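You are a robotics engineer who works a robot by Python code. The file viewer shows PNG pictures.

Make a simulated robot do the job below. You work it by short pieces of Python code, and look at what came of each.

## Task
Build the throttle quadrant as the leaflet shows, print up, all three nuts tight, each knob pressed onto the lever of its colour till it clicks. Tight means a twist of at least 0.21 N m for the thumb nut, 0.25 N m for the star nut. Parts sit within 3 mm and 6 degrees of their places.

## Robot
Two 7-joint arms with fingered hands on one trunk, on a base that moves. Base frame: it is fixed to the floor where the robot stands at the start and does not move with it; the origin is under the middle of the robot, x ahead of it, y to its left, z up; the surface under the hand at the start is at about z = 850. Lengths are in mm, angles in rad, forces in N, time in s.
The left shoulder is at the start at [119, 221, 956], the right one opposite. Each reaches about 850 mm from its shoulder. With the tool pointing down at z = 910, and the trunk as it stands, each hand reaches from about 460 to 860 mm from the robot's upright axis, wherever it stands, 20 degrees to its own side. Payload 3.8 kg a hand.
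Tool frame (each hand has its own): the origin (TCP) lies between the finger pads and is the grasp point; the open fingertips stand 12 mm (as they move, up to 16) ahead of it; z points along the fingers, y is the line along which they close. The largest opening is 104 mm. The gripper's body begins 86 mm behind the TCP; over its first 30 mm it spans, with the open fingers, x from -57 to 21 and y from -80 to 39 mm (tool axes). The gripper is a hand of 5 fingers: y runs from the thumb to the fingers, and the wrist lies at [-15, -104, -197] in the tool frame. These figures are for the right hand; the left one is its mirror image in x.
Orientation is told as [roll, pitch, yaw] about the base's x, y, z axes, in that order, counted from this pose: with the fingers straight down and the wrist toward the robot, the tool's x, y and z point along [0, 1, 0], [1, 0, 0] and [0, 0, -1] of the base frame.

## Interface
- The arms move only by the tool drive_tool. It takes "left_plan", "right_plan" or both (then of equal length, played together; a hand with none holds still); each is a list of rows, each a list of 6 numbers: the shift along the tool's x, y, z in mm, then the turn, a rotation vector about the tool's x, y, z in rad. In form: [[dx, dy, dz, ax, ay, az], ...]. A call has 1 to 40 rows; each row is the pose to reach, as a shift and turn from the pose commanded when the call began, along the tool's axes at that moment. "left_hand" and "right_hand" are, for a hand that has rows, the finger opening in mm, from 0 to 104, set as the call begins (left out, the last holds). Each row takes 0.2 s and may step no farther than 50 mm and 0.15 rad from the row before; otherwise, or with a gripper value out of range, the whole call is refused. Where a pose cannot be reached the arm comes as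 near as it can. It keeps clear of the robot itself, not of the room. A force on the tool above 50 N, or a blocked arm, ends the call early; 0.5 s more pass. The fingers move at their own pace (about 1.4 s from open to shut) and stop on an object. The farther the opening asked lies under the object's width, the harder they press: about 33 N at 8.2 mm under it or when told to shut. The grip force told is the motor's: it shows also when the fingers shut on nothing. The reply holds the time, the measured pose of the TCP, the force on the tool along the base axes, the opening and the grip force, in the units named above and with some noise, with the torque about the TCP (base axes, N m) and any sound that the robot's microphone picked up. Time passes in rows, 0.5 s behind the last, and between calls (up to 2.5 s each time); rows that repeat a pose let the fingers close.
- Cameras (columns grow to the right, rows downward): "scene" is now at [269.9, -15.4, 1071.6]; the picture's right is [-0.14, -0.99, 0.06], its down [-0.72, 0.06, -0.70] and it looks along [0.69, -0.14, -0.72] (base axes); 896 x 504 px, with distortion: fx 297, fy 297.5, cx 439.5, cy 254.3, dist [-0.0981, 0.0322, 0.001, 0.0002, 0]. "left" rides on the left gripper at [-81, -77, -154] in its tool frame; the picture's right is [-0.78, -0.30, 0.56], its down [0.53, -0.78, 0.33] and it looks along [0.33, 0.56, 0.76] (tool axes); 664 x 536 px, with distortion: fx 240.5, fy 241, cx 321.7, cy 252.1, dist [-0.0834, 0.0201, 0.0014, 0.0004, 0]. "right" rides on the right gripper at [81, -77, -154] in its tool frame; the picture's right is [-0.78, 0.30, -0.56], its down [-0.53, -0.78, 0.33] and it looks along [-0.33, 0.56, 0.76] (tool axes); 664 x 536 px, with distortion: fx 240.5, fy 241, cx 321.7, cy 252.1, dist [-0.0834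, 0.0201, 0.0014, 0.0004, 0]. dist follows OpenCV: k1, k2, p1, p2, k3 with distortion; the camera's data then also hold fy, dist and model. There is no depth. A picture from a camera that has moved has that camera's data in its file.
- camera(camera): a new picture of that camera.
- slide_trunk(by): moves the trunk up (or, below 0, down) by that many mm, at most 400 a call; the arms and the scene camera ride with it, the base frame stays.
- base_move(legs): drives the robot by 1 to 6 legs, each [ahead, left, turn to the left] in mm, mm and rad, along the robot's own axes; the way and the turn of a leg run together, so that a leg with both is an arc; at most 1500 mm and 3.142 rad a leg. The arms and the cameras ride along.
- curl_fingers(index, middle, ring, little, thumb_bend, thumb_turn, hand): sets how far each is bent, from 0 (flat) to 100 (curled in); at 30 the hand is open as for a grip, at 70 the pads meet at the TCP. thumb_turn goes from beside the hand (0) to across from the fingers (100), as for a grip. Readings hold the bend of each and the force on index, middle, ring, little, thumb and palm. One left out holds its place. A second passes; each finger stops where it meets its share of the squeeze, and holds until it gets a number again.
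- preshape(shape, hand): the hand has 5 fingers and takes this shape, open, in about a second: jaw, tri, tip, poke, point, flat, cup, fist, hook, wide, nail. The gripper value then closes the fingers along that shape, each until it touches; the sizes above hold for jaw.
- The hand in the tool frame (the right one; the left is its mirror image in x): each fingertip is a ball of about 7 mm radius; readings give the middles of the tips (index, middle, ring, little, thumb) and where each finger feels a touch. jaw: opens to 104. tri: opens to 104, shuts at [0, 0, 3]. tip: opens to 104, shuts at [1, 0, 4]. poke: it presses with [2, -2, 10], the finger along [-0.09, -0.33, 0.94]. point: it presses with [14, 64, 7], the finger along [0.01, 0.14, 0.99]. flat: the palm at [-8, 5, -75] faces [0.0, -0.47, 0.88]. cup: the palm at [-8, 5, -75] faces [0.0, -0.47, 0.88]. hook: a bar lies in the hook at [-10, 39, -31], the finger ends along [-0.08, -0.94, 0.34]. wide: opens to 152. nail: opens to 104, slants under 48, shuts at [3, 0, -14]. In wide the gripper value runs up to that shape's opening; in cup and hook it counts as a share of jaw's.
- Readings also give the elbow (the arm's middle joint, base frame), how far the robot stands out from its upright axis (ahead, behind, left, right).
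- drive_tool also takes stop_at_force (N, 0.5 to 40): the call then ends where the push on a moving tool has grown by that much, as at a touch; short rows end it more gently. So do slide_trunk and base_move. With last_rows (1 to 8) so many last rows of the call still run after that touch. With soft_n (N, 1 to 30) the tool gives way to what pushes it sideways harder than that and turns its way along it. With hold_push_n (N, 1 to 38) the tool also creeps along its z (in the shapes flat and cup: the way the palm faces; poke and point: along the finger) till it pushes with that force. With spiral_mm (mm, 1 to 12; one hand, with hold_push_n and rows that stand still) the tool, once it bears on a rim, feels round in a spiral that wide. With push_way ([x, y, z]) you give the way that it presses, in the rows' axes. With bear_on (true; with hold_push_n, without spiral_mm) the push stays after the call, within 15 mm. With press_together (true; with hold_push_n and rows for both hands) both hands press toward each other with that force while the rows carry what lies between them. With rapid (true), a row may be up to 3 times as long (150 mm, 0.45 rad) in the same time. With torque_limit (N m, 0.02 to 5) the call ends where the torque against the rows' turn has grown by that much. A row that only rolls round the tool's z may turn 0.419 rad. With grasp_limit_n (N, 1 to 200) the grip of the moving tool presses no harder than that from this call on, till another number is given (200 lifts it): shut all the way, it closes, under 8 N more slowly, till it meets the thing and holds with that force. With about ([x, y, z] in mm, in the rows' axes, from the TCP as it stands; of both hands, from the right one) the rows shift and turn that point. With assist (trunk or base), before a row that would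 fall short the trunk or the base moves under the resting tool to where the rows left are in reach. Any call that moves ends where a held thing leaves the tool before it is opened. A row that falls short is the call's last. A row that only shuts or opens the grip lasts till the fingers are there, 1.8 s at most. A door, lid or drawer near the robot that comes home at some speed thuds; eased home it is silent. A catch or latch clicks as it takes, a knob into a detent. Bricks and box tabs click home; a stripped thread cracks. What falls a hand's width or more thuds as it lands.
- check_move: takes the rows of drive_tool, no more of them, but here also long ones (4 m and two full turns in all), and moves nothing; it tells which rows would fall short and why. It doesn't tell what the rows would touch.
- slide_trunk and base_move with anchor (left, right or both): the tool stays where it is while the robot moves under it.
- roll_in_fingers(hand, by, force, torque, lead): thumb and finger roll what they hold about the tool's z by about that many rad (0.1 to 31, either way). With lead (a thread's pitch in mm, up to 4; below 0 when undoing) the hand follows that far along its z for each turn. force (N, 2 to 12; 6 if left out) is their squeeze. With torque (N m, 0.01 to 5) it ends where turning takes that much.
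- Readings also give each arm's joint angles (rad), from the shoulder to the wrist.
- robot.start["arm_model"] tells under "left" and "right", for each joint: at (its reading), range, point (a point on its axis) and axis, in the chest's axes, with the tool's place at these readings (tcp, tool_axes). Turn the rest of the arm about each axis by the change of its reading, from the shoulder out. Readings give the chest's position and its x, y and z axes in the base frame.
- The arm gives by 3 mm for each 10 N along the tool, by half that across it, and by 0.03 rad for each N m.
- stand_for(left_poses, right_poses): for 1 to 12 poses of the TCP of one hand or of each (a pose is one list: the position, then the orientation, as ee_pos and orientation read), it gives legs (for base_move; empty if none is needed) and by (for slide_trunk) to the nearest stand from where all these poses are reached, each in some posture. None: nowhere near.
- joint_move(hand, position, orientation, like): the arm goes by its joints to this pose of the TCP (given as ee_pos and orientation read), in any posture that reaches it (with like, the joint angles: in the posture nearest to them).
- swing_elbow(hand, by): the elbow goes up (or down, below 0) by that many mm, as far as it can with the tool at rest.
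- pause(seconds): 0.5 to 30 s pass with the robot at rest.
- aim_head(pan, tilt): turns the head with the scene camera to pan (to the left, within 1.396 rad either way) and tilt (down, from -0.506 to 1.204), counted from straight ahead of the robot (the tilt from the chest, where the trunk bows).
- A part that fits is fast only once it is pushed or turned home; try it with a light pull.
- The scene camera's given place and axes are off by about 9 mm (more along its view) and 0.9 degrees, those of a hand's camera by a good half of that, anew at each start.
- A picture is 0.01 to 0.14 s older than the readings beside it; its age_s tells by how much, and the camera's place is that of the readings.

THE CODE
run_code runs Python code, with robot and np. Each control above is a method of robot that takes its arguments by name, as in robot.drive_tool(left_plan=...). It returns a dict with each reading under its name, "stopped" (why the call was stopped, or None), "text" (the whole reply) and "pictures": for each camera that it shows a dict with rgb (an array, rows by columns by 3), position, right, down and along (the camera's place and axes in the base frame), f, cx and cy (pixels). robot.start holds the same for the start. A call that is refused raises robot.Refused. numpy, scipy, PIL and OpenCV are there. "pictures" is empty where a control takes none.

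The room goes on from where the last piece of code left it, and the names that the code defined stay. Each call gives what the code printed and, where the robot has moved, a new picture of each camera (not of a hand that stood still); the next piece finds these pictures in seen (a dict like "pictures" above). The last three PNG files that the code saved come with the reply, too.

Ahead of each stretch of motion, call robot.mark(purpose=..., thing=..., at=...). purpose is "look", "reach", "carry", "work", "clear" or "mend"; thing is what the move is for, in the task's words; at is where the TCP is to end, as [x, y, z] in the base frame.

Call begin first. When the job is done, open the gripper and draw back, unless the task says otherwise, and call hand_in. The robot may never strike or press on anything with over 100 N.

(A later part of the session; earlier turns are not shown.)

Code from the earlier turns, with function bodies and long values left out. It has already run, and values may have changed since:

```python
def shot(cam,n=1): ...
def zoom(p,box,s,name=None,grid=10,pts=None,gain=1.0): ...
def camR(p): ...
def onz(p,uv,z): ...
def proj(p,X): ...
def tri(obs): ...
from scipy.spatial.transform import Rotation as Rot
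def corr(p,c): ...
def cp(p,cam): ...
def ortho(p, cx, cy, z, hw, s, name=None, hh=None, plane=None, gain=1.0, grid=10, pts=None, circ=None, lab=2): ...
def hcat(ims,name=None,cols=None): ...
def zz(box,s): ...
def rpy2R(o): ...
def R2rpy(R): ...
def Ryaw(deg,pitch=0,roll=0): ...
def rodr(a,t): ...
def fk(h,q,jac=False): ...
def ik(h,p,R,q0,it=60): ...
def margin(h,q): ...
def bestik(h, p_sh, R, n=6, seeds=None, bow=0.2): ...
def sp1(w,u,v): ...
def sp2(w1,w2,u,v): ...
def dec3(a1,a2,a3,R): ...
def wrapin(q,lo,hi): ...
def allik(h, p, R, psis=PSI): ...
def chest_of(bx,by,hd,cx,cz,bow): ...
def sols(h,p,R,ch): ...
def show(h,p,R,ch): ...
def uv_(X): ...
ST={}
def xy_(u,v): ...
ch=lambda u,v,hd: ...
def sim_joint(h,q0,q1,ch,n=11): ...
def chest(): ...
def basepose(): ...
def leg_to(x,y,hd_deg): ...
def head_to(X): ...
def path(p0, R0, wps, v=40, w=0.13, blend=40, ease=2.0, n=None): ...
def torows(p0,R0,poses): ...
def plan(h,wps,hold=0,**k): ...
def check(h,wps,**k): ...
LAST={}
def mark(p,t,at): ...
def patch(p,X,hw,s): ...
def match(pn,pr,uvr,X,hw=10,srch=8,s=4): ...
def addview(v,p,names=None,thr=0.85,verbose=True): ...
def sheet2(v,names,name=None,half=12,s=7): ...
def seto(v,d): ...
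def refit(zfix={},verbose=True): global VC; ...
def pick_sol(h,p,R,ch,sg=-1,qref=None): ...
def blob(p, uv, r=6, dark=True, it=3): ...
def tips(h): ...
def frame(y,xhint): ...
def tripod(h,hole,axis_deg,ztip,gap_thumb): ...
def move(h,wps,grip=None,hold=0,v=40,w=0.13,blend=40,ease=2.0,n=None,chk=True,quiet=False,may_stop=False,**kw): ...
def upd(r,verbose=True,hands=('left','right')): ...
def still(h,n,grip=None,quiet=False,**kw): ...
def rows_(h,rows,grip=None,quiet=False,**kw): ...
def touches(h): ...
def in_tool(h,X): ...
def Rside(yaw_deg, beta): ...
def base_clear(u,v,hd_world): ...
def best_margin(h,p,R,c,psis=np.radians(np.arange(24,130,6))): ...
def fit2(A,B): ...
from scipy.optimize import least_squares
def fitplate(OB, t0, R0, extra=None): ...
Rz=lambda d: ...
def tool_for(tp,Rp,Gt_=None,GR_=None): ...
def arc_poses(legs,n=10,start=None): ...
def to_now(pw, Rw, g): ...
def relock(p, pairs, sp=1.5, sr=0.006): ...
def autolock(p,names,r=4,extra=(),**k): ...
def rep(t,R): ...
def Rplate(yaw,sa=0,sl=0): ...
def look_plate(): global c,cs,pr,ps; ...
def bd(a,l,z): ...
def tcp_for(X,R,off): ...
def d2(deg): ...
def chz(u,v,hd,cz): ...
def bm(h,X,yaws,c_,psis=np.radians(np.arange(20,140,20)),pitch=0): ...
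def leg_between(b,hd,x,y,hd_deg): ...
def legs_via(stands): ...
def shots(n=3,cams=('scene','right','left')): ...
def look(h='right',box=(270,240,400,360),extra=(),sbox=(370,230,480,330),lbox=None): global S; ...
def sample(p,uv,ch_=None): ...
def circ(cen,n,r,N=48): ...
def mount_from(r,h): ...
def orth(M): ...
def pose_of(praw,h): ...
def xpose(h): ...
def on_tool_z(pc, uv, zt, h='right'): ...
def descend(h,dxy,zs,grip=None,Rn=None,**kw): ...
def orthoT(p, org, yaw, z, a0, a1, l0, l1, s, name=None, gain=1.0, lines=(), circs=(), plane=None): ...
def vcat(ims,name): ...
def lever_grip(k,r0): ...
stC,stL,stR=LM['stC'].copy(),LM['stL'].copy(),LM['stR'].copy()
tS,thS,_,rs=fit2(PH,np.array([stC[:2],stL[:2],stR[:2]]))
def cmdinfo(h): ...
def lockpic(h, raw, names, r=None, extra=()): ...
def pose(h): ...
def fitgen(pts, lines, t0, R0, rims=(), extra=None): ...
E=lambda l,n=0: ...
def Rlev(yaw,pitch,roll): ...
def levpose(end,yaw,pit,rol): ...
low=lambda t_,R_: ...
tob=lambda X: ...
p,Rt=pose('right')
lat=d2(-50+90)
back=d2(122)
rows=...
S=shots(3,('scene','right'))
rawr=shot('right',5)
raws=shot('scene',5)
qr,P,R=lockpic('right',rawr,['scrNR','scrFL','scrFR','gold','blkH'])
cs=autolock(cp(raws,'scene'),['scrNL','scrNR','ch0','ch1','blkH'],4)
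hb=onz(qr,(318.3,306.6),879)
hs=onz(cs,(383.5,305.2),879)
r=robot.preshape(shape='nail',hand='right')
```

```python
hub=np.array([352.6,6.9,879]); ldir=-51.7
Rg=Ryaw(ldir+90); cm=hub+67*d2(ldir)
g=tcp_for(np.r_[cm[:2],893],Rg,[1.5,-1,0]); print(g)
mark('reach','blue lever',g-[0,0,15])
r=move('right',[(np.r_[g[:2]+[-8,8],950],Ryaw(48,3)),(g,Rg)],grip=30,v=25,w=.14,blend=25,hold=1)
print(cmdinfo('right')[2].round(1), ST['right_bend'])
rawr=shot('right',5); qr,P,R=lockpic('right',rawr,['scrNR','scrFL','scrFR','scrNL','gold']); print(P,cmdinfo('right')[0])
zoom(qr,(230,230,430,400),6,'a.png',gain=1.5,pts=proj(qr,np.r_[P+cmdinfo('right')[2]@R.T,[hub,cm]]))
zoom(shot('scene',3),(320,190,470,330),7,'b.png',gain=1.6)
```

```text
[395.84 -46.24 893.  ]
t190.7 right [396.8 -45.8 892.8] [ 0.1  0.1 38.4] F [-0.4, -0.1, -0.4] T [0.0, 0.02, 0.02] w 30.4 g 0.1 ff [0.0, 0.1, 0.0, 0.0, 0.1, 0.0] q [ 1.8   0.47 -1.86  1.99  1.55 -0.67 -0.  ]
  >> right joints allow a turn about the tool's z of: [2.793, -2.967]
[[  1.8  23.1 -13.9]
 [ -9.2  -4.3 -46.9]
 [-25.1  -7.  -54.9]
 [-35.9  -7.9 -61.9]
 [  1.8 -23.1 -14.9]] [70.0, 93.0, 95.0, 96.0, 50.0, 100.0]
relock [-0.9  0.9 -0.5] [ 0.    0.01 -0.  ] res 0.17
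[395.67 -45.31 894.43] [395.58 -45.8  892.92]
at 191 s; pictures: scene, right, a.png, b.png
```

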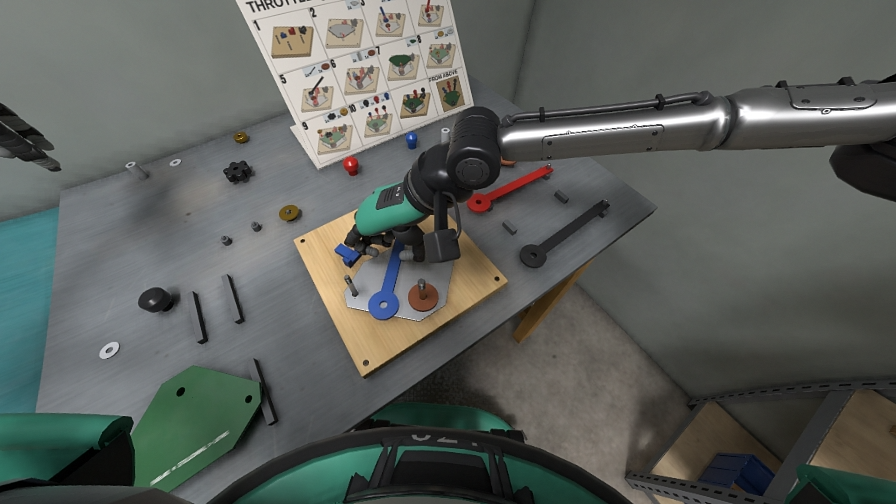

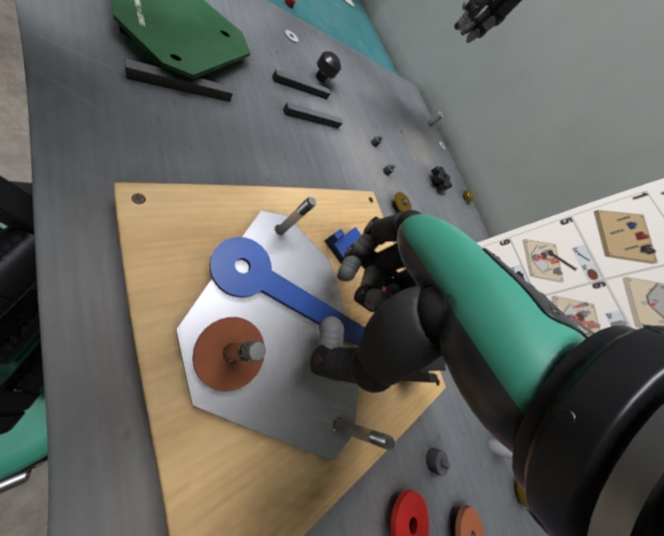

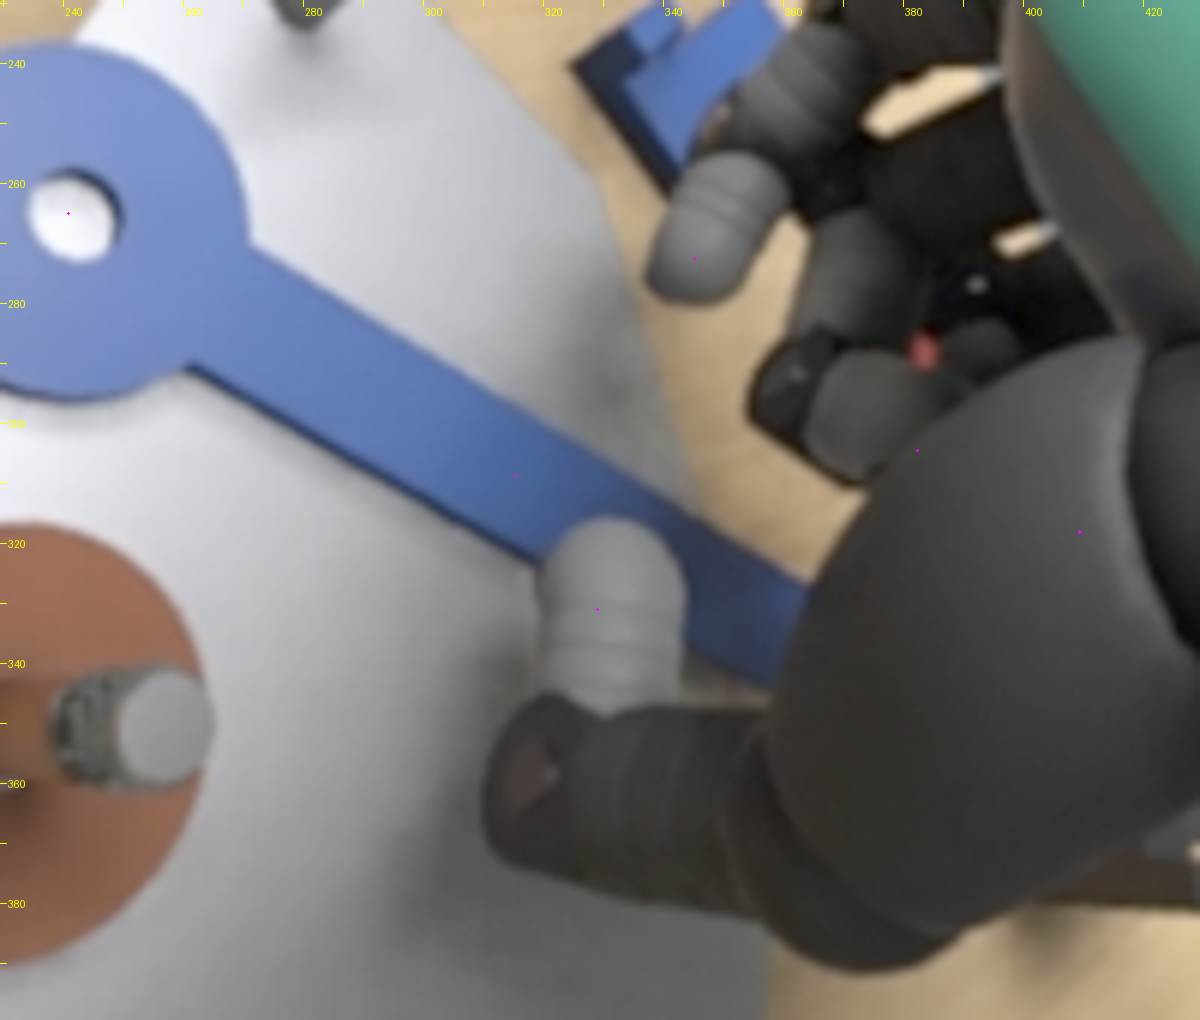

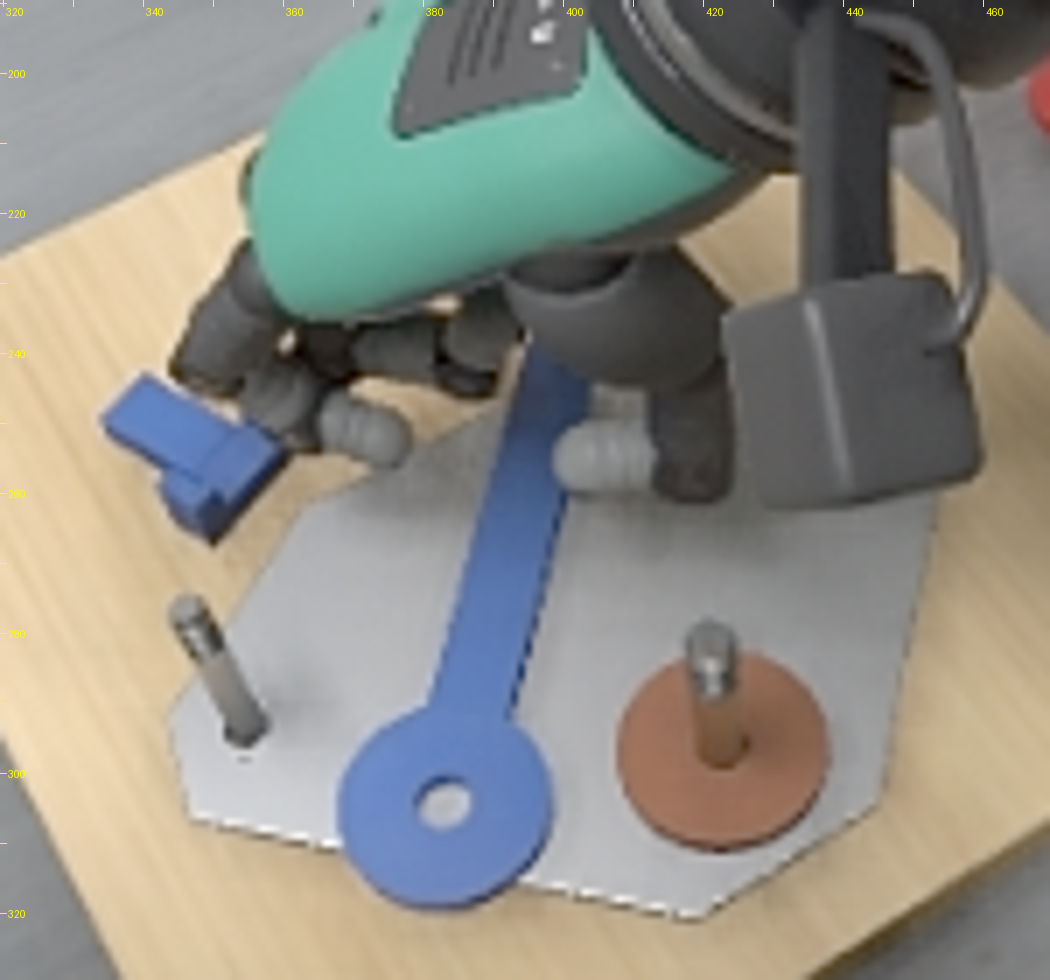

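```python
r=rows_('right',[[0,-0.3,z,0,0,0] for z in(6,13,19,22,23.5)],quiet=True)
r=still('right',4,hold_push_n=3); print(touches('right'))
r=still('right',5,grip=0,grasp_limit_n=5,hold_push_n=3); print(touches('right'),np.array(ST['right_fingertips'])[[0,4]])
rawr=shot('right',3); zoom(cp(rawr,'right'),(230,230,430,400),6,'a.png',gain=1.5)
zoom(shot('scene',3),(320,190,470,330),7,'b.png',gain=1.6)
```

```text
t193.2 right [396.2 -45.9 867.6] [-0.2  0.  38.5] F [0.0, -0.3, 5.0] T [0.01, -0.02, 0.03] w 30.8 g 0.1 ff [2.8, 0.1, 0.1, 0.1, 1.7, 0.0] q [ 1.75  0.46 -1.9   1.96  1.49 -0.62  0.  ]
  >> left_mean force: [-0.12, 0.18, -0.2]
  >> right_mean force: [0.02, -0.16, 1.27]
  >> right_touch: [[5.7, 18.2, -6.9], -, -, -, [1.3, -22.8, -7.0]]
  >> right joints allow a turn about the tool's z of: [2.793, -2.967]
[array([406.2, -30.5, 871.6]), None, None, None, array([376.8, -59.4, 871.7])]
t194.7 right [395.4 -47.1 866.3] [-0.2  0.  38.5] F [0.0, 0.1, 3.5] T [0.0, -0.02, 0.03] w 15.0 g 5.0 ff [6.7, 0.0, 0.1, 0.0, 5.6, 0.0] q [ 1.75  0.46 -1.9   1.96  1.49 -0.62  0.  ]
  >> left_mean force: [-0.1, 0.12, 0.09]
  >> right_mean force: [0.31, 0.07, 3.27]
  >> right_touch: [[1.8, 10.6, -8.2], -, -, -, [0.6, -9.7, -10.0]]
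  >> right joints allow a turn about the tool's z of: [2.793, -2.967]
[array([402.6, -38.3, 873.8]), None, None, None, array([387.4, -51.8, 875.6])] [[  2.5  13.7 -13.5]
 [  2.1 -15.5 -15.1]]
at 195 s; pictures: scene, right, a.png, b.png
```

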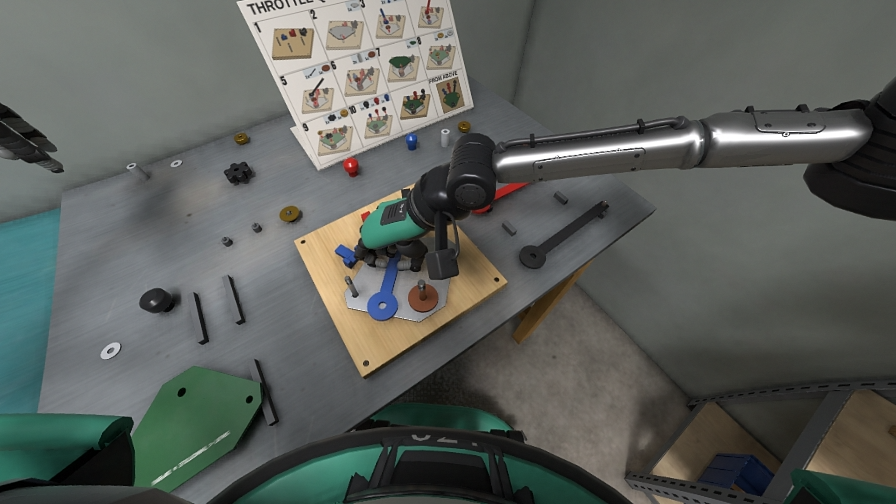

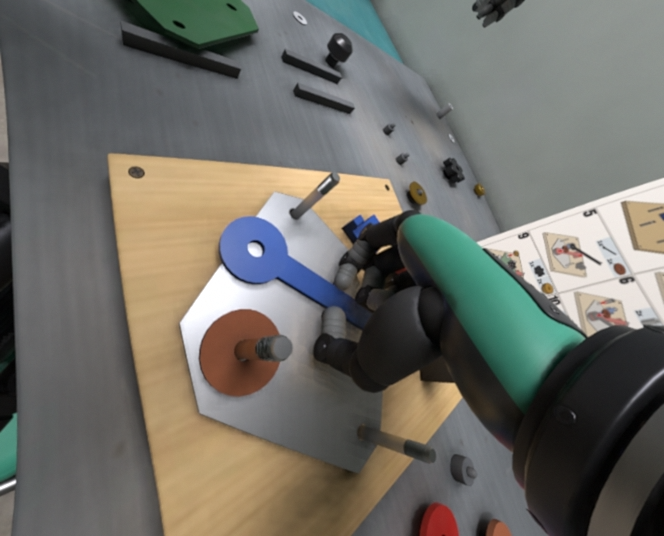

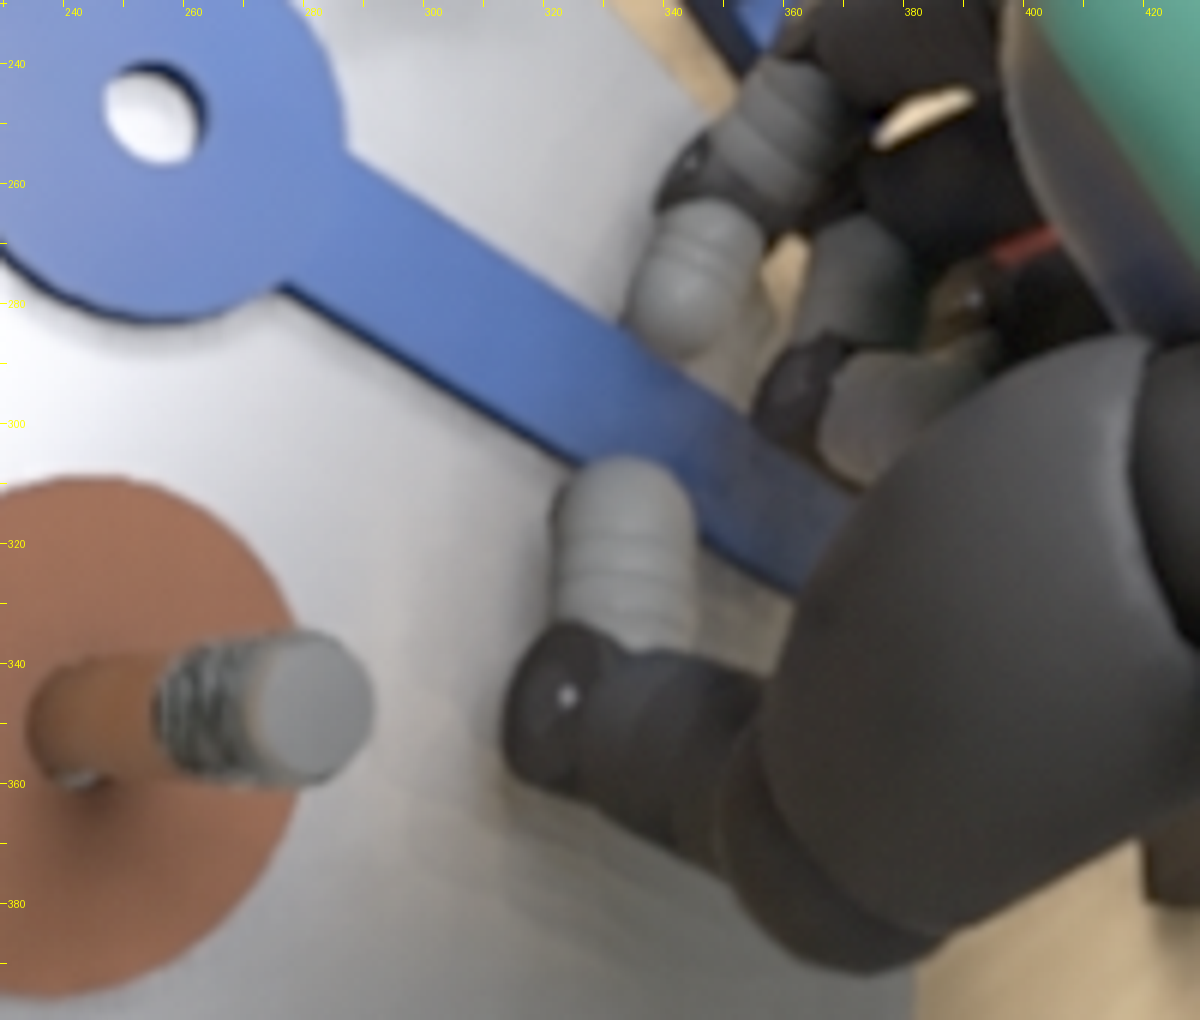

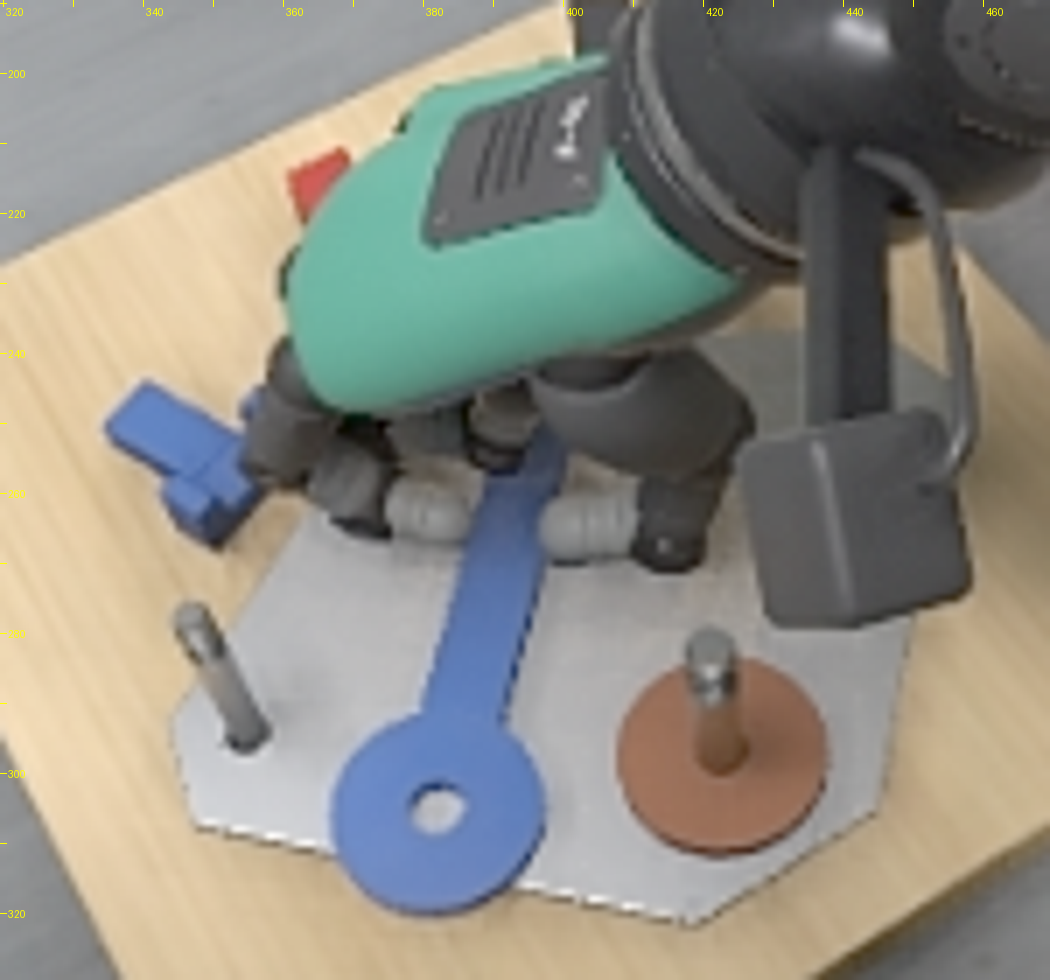

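```python
mark('carry','blue lever',pose('right')[0]+[0,0,16])
r=rows_('right',[[0.5,0,-3,0,0,0],[2,0,-9,0,0,0],[3,0,-16,0,0,0]]+[[3,0,-18,0,0,0]]*3); print(touches('right'))
rawr=shot('right',4); qr,P,R=lockpic('right',rawr,['scrNL','scrFL','gold','ch0','ch1']); print(P,cmdinfo('right')[0],cmdinfo('right')[2][[0,4]])
zoom(qr,(200,200,460,400),5,'a.png',gain=1.5)
raws=shot('scene',4); cs=autolock(cp(raws,'scene'),['scrNL','scrNR','ch0','ch1','blkH'],4)
zoom(cs,(320,190,470,330),7,'b.png',gain=1.6)
```

```text
t196.2 right [394.  -44.5 883.6] [-0.2  0.1 38.5] F [0.6, 0.4, -1.1] T [0.0, 0.03, -0.03] w 13.0 g 5.0 ff [4.4, 0.0, 0.0, 0.0, 4.8, 0.1] q [ 1.78  0.47 -1.88  1.99  1.52 -0.65  0.01]
  >> left_mean force: [-0.42, 0.03, 0.38]
  >> right_mean force: [0.15, -0.22, -0.61]
  >> right_touch: [[-0.7, 8.2, -8.3], -, -, -, [-1.1, -10.3, -7.4]]
  >> right joints allow a turn about the tool's z of: [2.793, -2.967]
[array([400.3, -39.2, 891.9]), None, None, None, array([386.1, -51. , 891. ])]
relock [-0.8  1.2 -0.3] [0.   0.01 0.01] res 0.22
[393.5  -43.75 884.33] [393.47 -43.7  883.58] [[  2.77  13.05 -14.23]
 [  2.97 -14.91 -15.23]]
relock [-0.3 -1.1 -0.2] [ 0.07 -0.01  0.01] res 0.39
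at 196 s; pictures: scene, right, a.png, b.png
```

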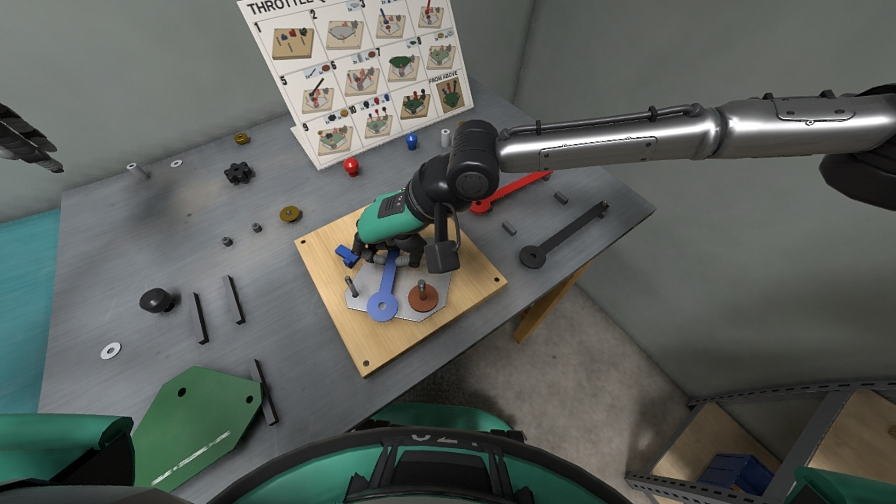

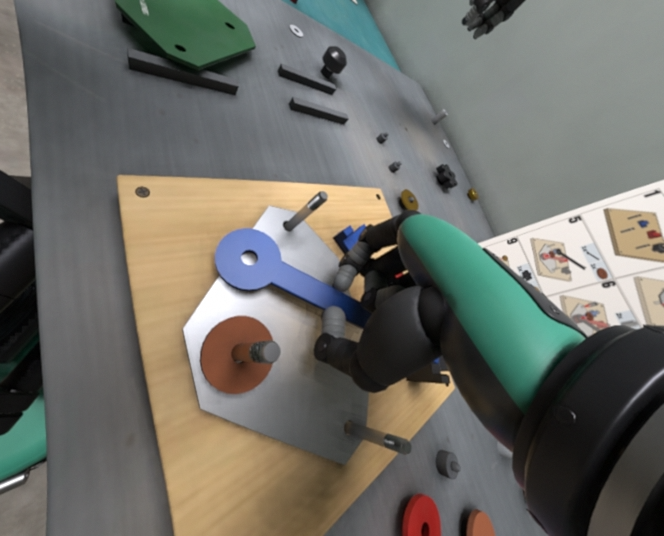

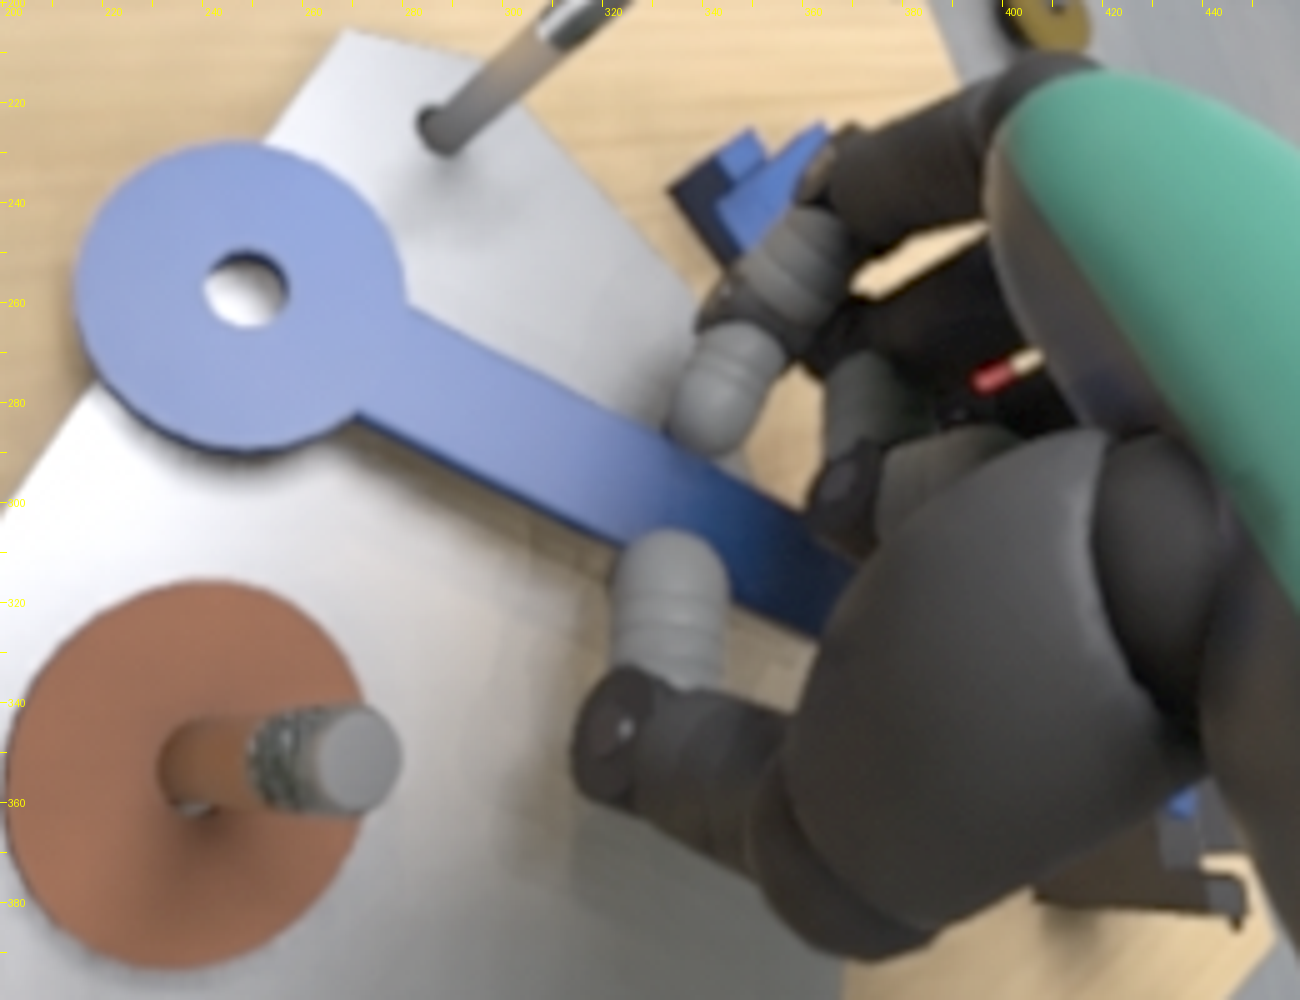

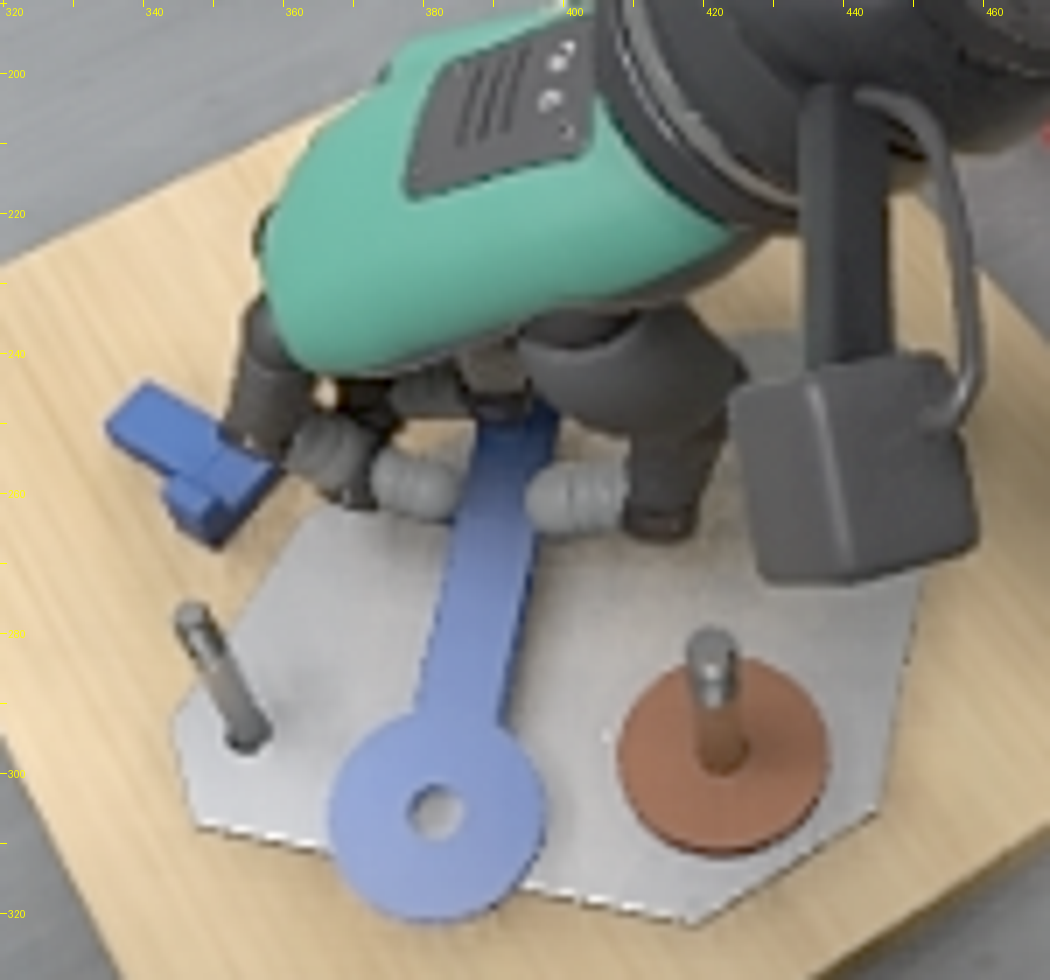

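```python
def fit_lever_edges(pics,t0,R0,color,L=168,extra=None,amax=None,it=4,show=None,amin=26,search=4.0):
    # refines a lever pose on the colour edges of its outline in several pictures
    def score(rgb):
        r_,g_,b_=rgb[...,0],rgb[...,1],rgb[...,2]; s=r_+g_+b_+30
        return {'blue':(b_-r_)/s,'red':(r_-b_)/s-1.5*np.abs(g_-b_)/s,'black':-s/500}[color]
    t,R=np.array(t0,float),R0
    M=[((22*np.cos(a),22*np.sin(a)),(np.cos(a),np.sin(a))) for a in np.radians(np.arange(35,326,10))]
    M+=[((a,9*s),(0,s)) for a in np.arange(amin,amax or L-4,4.) for s in(-1,1)]
    M+=[((5.4*np.cos(a),5.4*np.sin(a)),(-np.cos(a),-np.sin(a))) for a in np.radians(np.arange(0,360,30))]
    for k in range(it):
        OBS=[]
        for p in pics:
            o=(np.array(p['position'])-t)@R
            for (a,l),(na,nl) in M:
                n=-TL if (o[0]-a)*na+(o[1]-l)*nl>0 else 0.
                X=t+R@[a,l,n]; N=R@[na,nl,0]; Tn=R@[-nl,na,0]; u0=proj(p,X)[0]; tt=proj(p,X+Tn)[0]-u0; nn=np.array([tt[1],-tt[0]]); nn/=np.linalg.norm(nn)
                if nn@(proj(p,X+N)[0]-u0)<0: nn=-nn
                w_=search if k<it-2 else 2.5; ss=np.arange(-w_,w_+.01,.25); rgb=sample(p,u0+ss[:,None]*nn); sc=score(rgb)
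                hi,lo=sc[:3].mean(),sc[-3:].mean()
                if color!='black' and(hi<.12 or lo>.06): continue
                if color=='black' and hi-lo<.15: continue
                # edge where the colour mix is half way
                A,B=rgb[:3].mean(0),rgb[-3:].mean(0); m=(rgb-B)@(A-B)/((A-B)@(A-B)+1e-6); j=np.where((m[:-1]>=.5)&(m[1:]<.5))[0]
                if len(j)==0: continue
                j=j[-1]; s_=ss[j]+.25*(m[j]-.5)/(m[j]-m[j+1]); OBS.append((p,np.array([a,l,n]),u0+s_*nn,nn))
        def f(x):
            Rr=Rot.from_rotvec(x[3:]).as_matrix()@R; r=[]
            for p in pics:
                O=[o_ for o_ in OBS if o_[0] is p]
                if O: r+=list(((proj(p,x[:3]+np.array([o_[1] for o_ in O])@Rr.T)-np.array([o_[2] for o_ in O]))*np.array([o_[3] for o_ in O])).sum(1)/.4)
            if extra: r+=list(extra(x[:3],Rr))
            return np.array(r)
        s=least_squares(f,np.r_[t,0,0,0],loss='soft_l1'); t=s.x[:3]; R=Rot.from_rotvec(s.x[3:]).as_matrix()@R
    print('lever',t.round(1),'yaw,pitch,roll',Rot.from_matrix(R).as_euler('ZYX',degrees=True).round(1),'n',[sum(o_[0] is p for o_ in OBS) for p in pics],'rms',(np.sqrt((s.fun**2).mean())*.4).round(2))
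    return t,R
TL=6.
def lever_pts(t,R,L=168): return np.r_[[t+R@np.array([a,l,0.]) for a in range(24,L+1,6) for l in(-9,9)],circ(t,R[:,2],22),circ(t,R[:,2],5.4,12)]
print(tri([(qr,(248.5,257)),(cs,(381.7,305.3))]))
t0=onz(qr,(248.5,257),882); pc_=P+R@[2.8,-1,-13]; d=pc_-t0
tl,Rl=fit_lever_edges([qr,cs],t0,Rlev(np.degrees(np.arctan2(d[1],d[0])),-np.degrees(np.arctan2(d[2],np.hypot(d[0],d[1]))),0),'blue',amax=85)
print('tips in lever',((P+cmdinfo('right')[2][[0,4]]@R.T-tl)@Rl).round(1),'lowest at plate edge',tl+Rl@[-12,0,-6])
zoom(qr,(200,200,460,400),4,'a.png',gain=1.5,pts=proj(qr,lever_pts(tl,Rl))); zoom(cs,(340,220,440,330),8,'b.png',gain=1.6,pts=proj(cs,lever_pts(tl,Rl)))
```

```text
(array([352.7 ,   9.62, 881.81]), [array([ 0.6, -0.2]), array([0.2, 0.2])])
lever [353.9   9.  880.4] yaw,pitch,roll [-47.8  -2.8   3.1] n [67, 70] rms 0.71
tips in lever [[ 64.5   8.   14.6]
 [ 62.5 -19.8  17.3]] lowest at plate edge [346.31  17.84 873.81]
at 196 s; pictures: a.png, b.png
```

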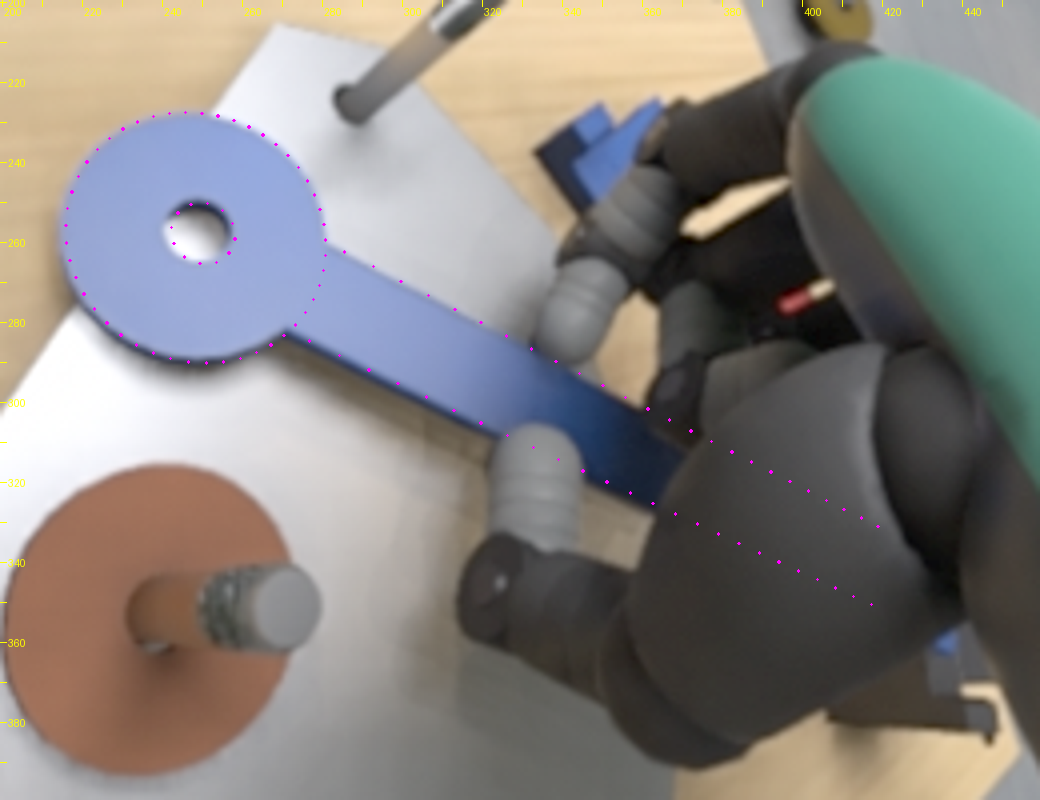

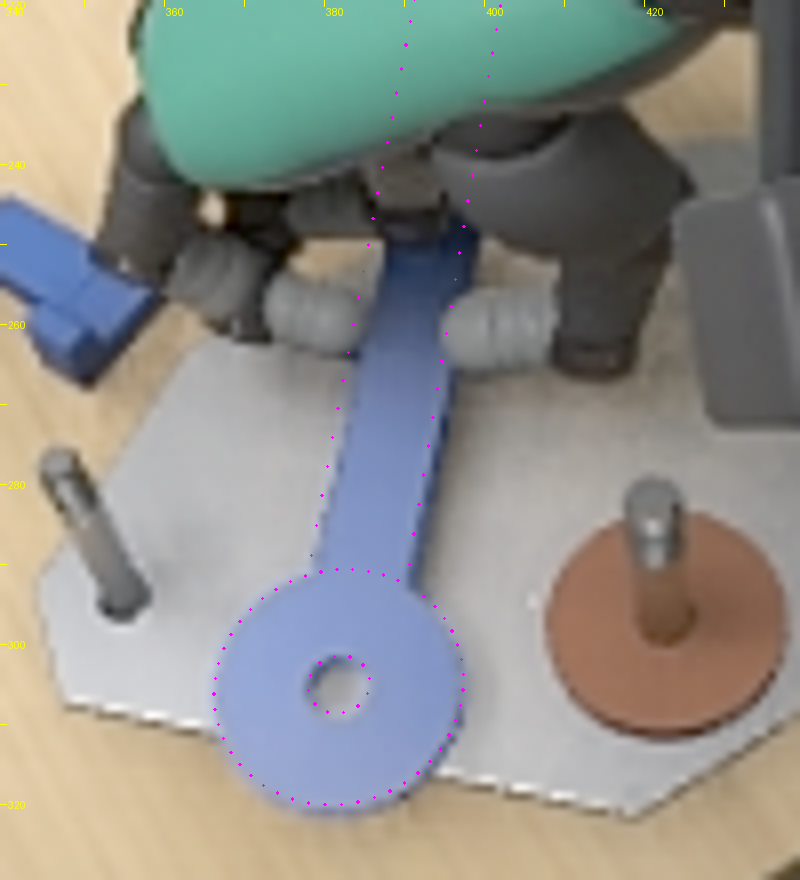

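```python
pin_t=np.array([2.8,-1,0]); y0=np.degrees(thS)
def nailpose(a,l,z,ydeg): R_=Ryaw(y0+ydeg+2+90); return tcp_for(bd(a,l,z),R_,pin_t),R_
p,Rt=pose('right'); print(tob(p+Rt@pin_t))
wps=[nailpose(76,6,891.5,-43),nailpose(101,5,891.5,-22),nailpose(111.5,-0.5,889,0)]
mark('mend','blue lever',wps[-1][0]-[0,0,12])
r=move('right',wps,v=9,w=.07,blend=8,hold=1,may_stop=True)
rawr=shot('right',4); qr,P,R=lockpic('right',rawr,['scrNL','scrNR','scrFL','gold','ch0','ch1']); print(P,cmdinfo('right')[0],cmdinfo('right')[2][[0,4]])
raws=shot('scene',4); cs=autolock(cp(raws,'scene'),['scrNL','scrNR','ch0','ch1','blkH'],4)
zoom(qr,(200,200,480,420),4,'a.png',gain=1.5);zoom(cs,(320,190,470,330),7,'b.png',gain=1.6)
```

```text
[ 65.12  11.12 883.58]
t199.6 right [438.1 -59.6 888.1] [ 0.1 -0.1 82.4] F [0.4, -0.4, -0.9] T [-0.03, 0.0, 0.01] w 12.8 g 5.0 ff [5.1, 0.0, 0.0, 0.0, 5.2, 0.0] q [ 1.58  0.2  -1.63  1.4   2.08 -1.19 -1.22]
  >> right_touch: [[-0.5, 8.0, -8.1], -, -, -, [-2.2, -10.3, -8.1]]
  >> right joints allow a turn about the tool's z of: [3.84, -1.92]
relock [ 0.8 -0.6 -0.6] [-0.01 -0.   -0.02] res 0.37
[439.36 -62.18 889.3 ] [437.71 -60.8  888.92] [[  2.88  13.21 -13.9 ]
 [  1.86 -14.83 -14.9 ]]
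relock [-0.2 -0.8 -0.1] [0.05 0.01 0.  ] res 0.35
at 200 s; pictures: scene, right, a.png, b.png
```

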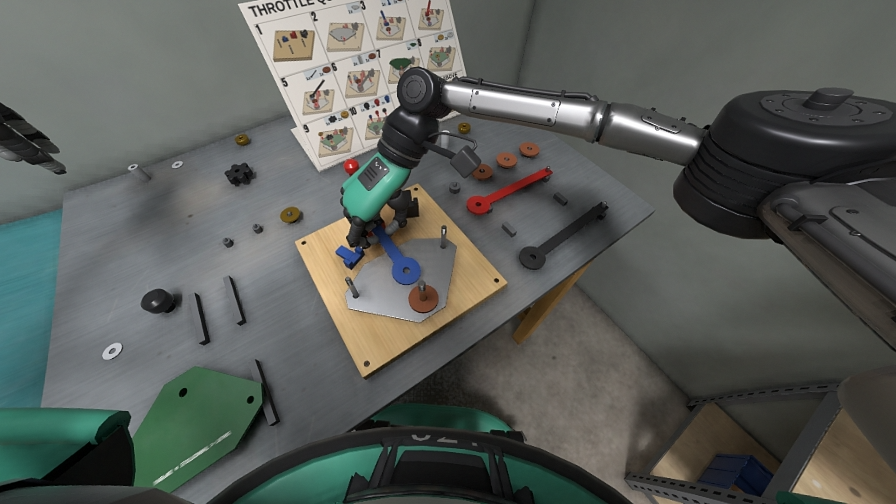

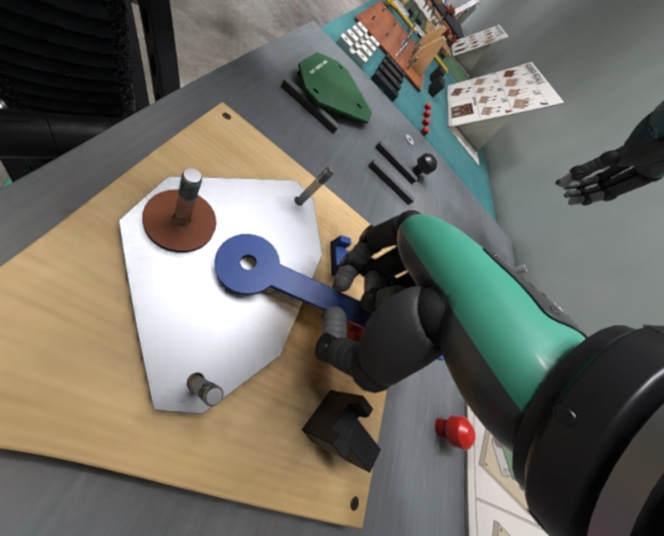

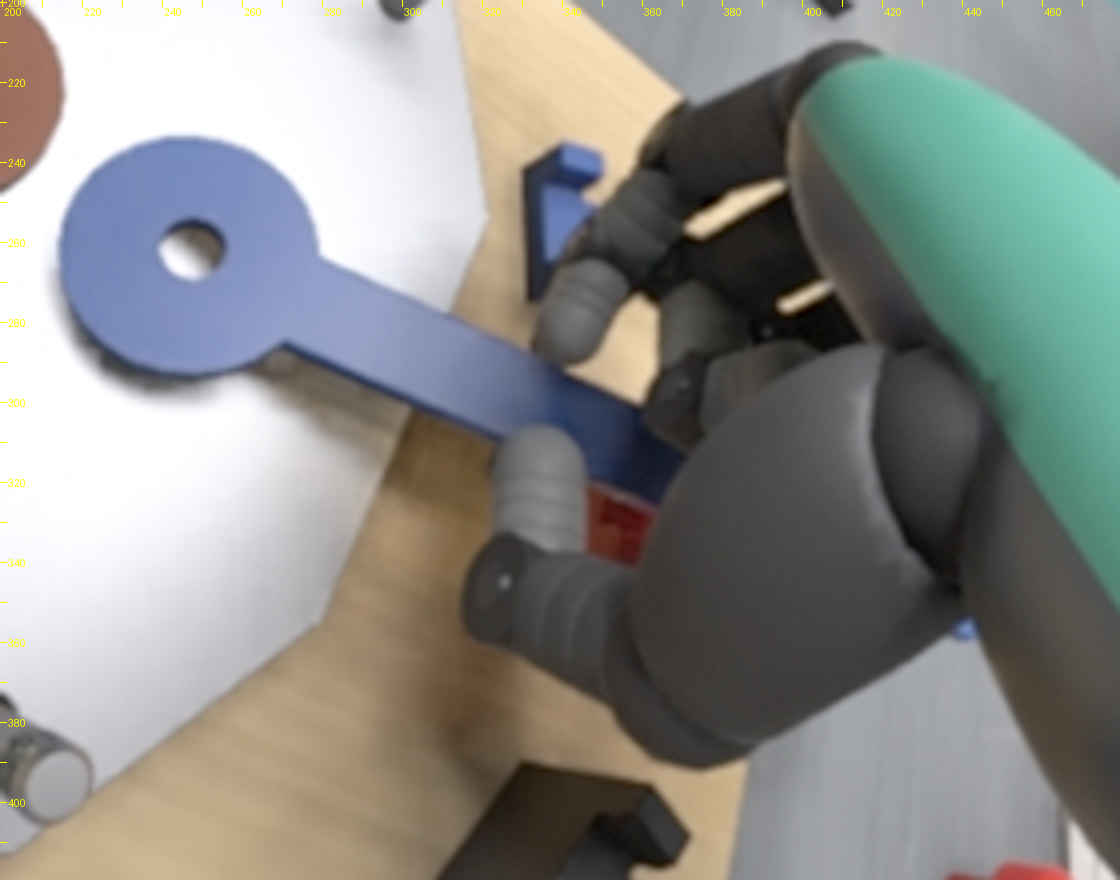

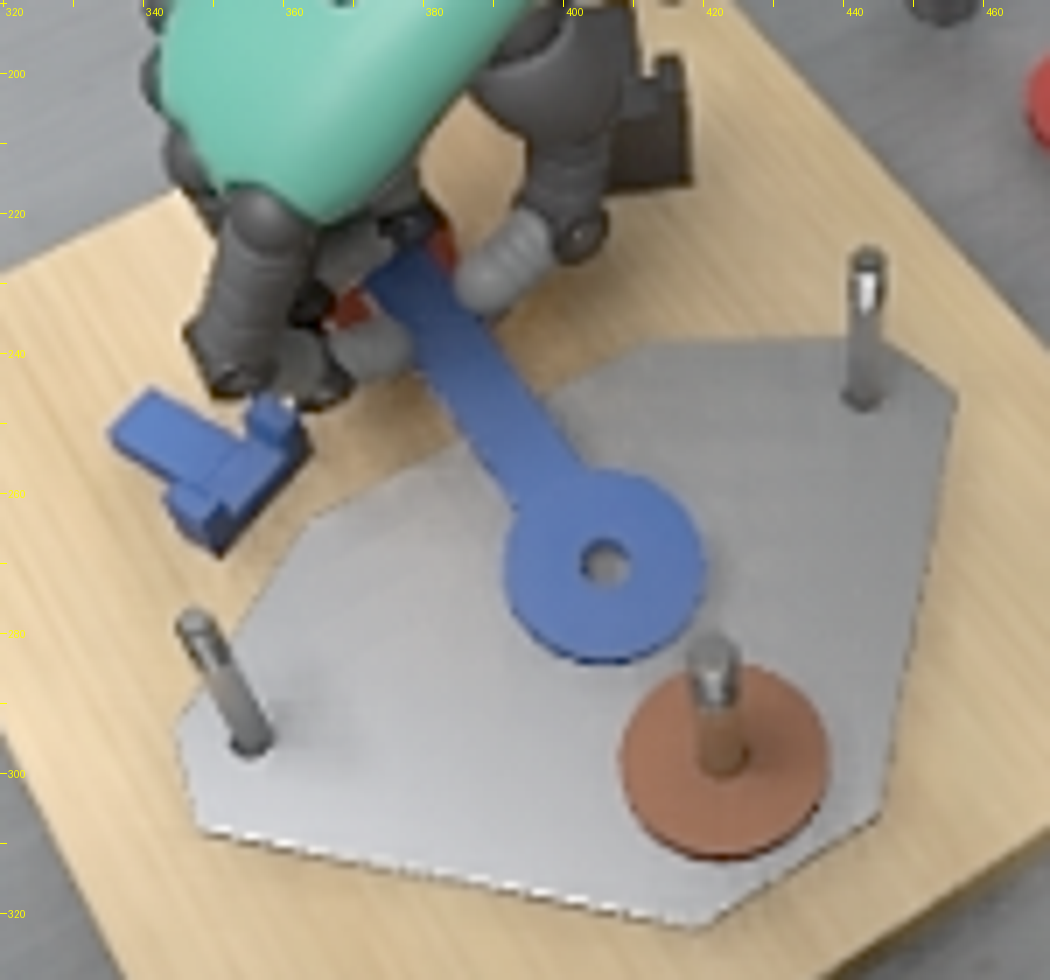

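```python
X,e=tri([(qr,(247.6,261.4)),(cs,(405.9,270))]); hb=tob(X); pb=tob(P+R@[2.4,-0.8,-11]); print(hb,pb,e)
lat=lambda a:hb[1]+(pb[1]-hb[1])*(a-hb[0])/(pb[0]-hb[0]); print('lateral at cradle',lat(148))
dl=-0.5-lat(148); print(dl); assert abs(dl)<4
p,Rt=pose('right'); sh=d2(y0+90)*dl
r=rows_('right',torows(p,Rt,[(p+sh*f-[0,0,z],Rt) for f,z in((1,1),(1,4),(1,7),(1,9.5),(1,11.5),(1,12))]),stop_at_force=2.5)
print(touches('right'))
```

```text
[ 50.6   -2.59 881.99] [113.87  -1.47 900.31] [array([ 0.4, -0. ]), array([0.1, 0.1])]
lateral at cradle -0.8656011574799602
0.36560115747996025
t200.8 right [438.1 -59.3 886.2] [ 0.1 -0.1 82.3] F [-0.3, 1.0, -0.8] T [0.04, 0.03, -0.01] w 12.8 g 5.2 ff [5.2, 0.1, 0.1, 0.0, 5.6, 0.1] q [ 1.57  0.2  -1.63  1.4   2.07 -1.19 -1.22]
  >> right_touch: [[-1.1, 8.4, -8.5], -, -, -, [-0.6, -10.1, -7.5]]
  >> right joints allow a turn about the tool's z of: [3.84, -1.92]
  >> stopped in row 4 (right hand): the force on the tool changed by as much as was asked; the commanded pose now lies on the row's line, as far along as the tool got
[array([440. , -52.3, 894.4]), None, None, None, array([437.1, -70.6, 893.4])]
at 201 s; pictures: scene, right
```

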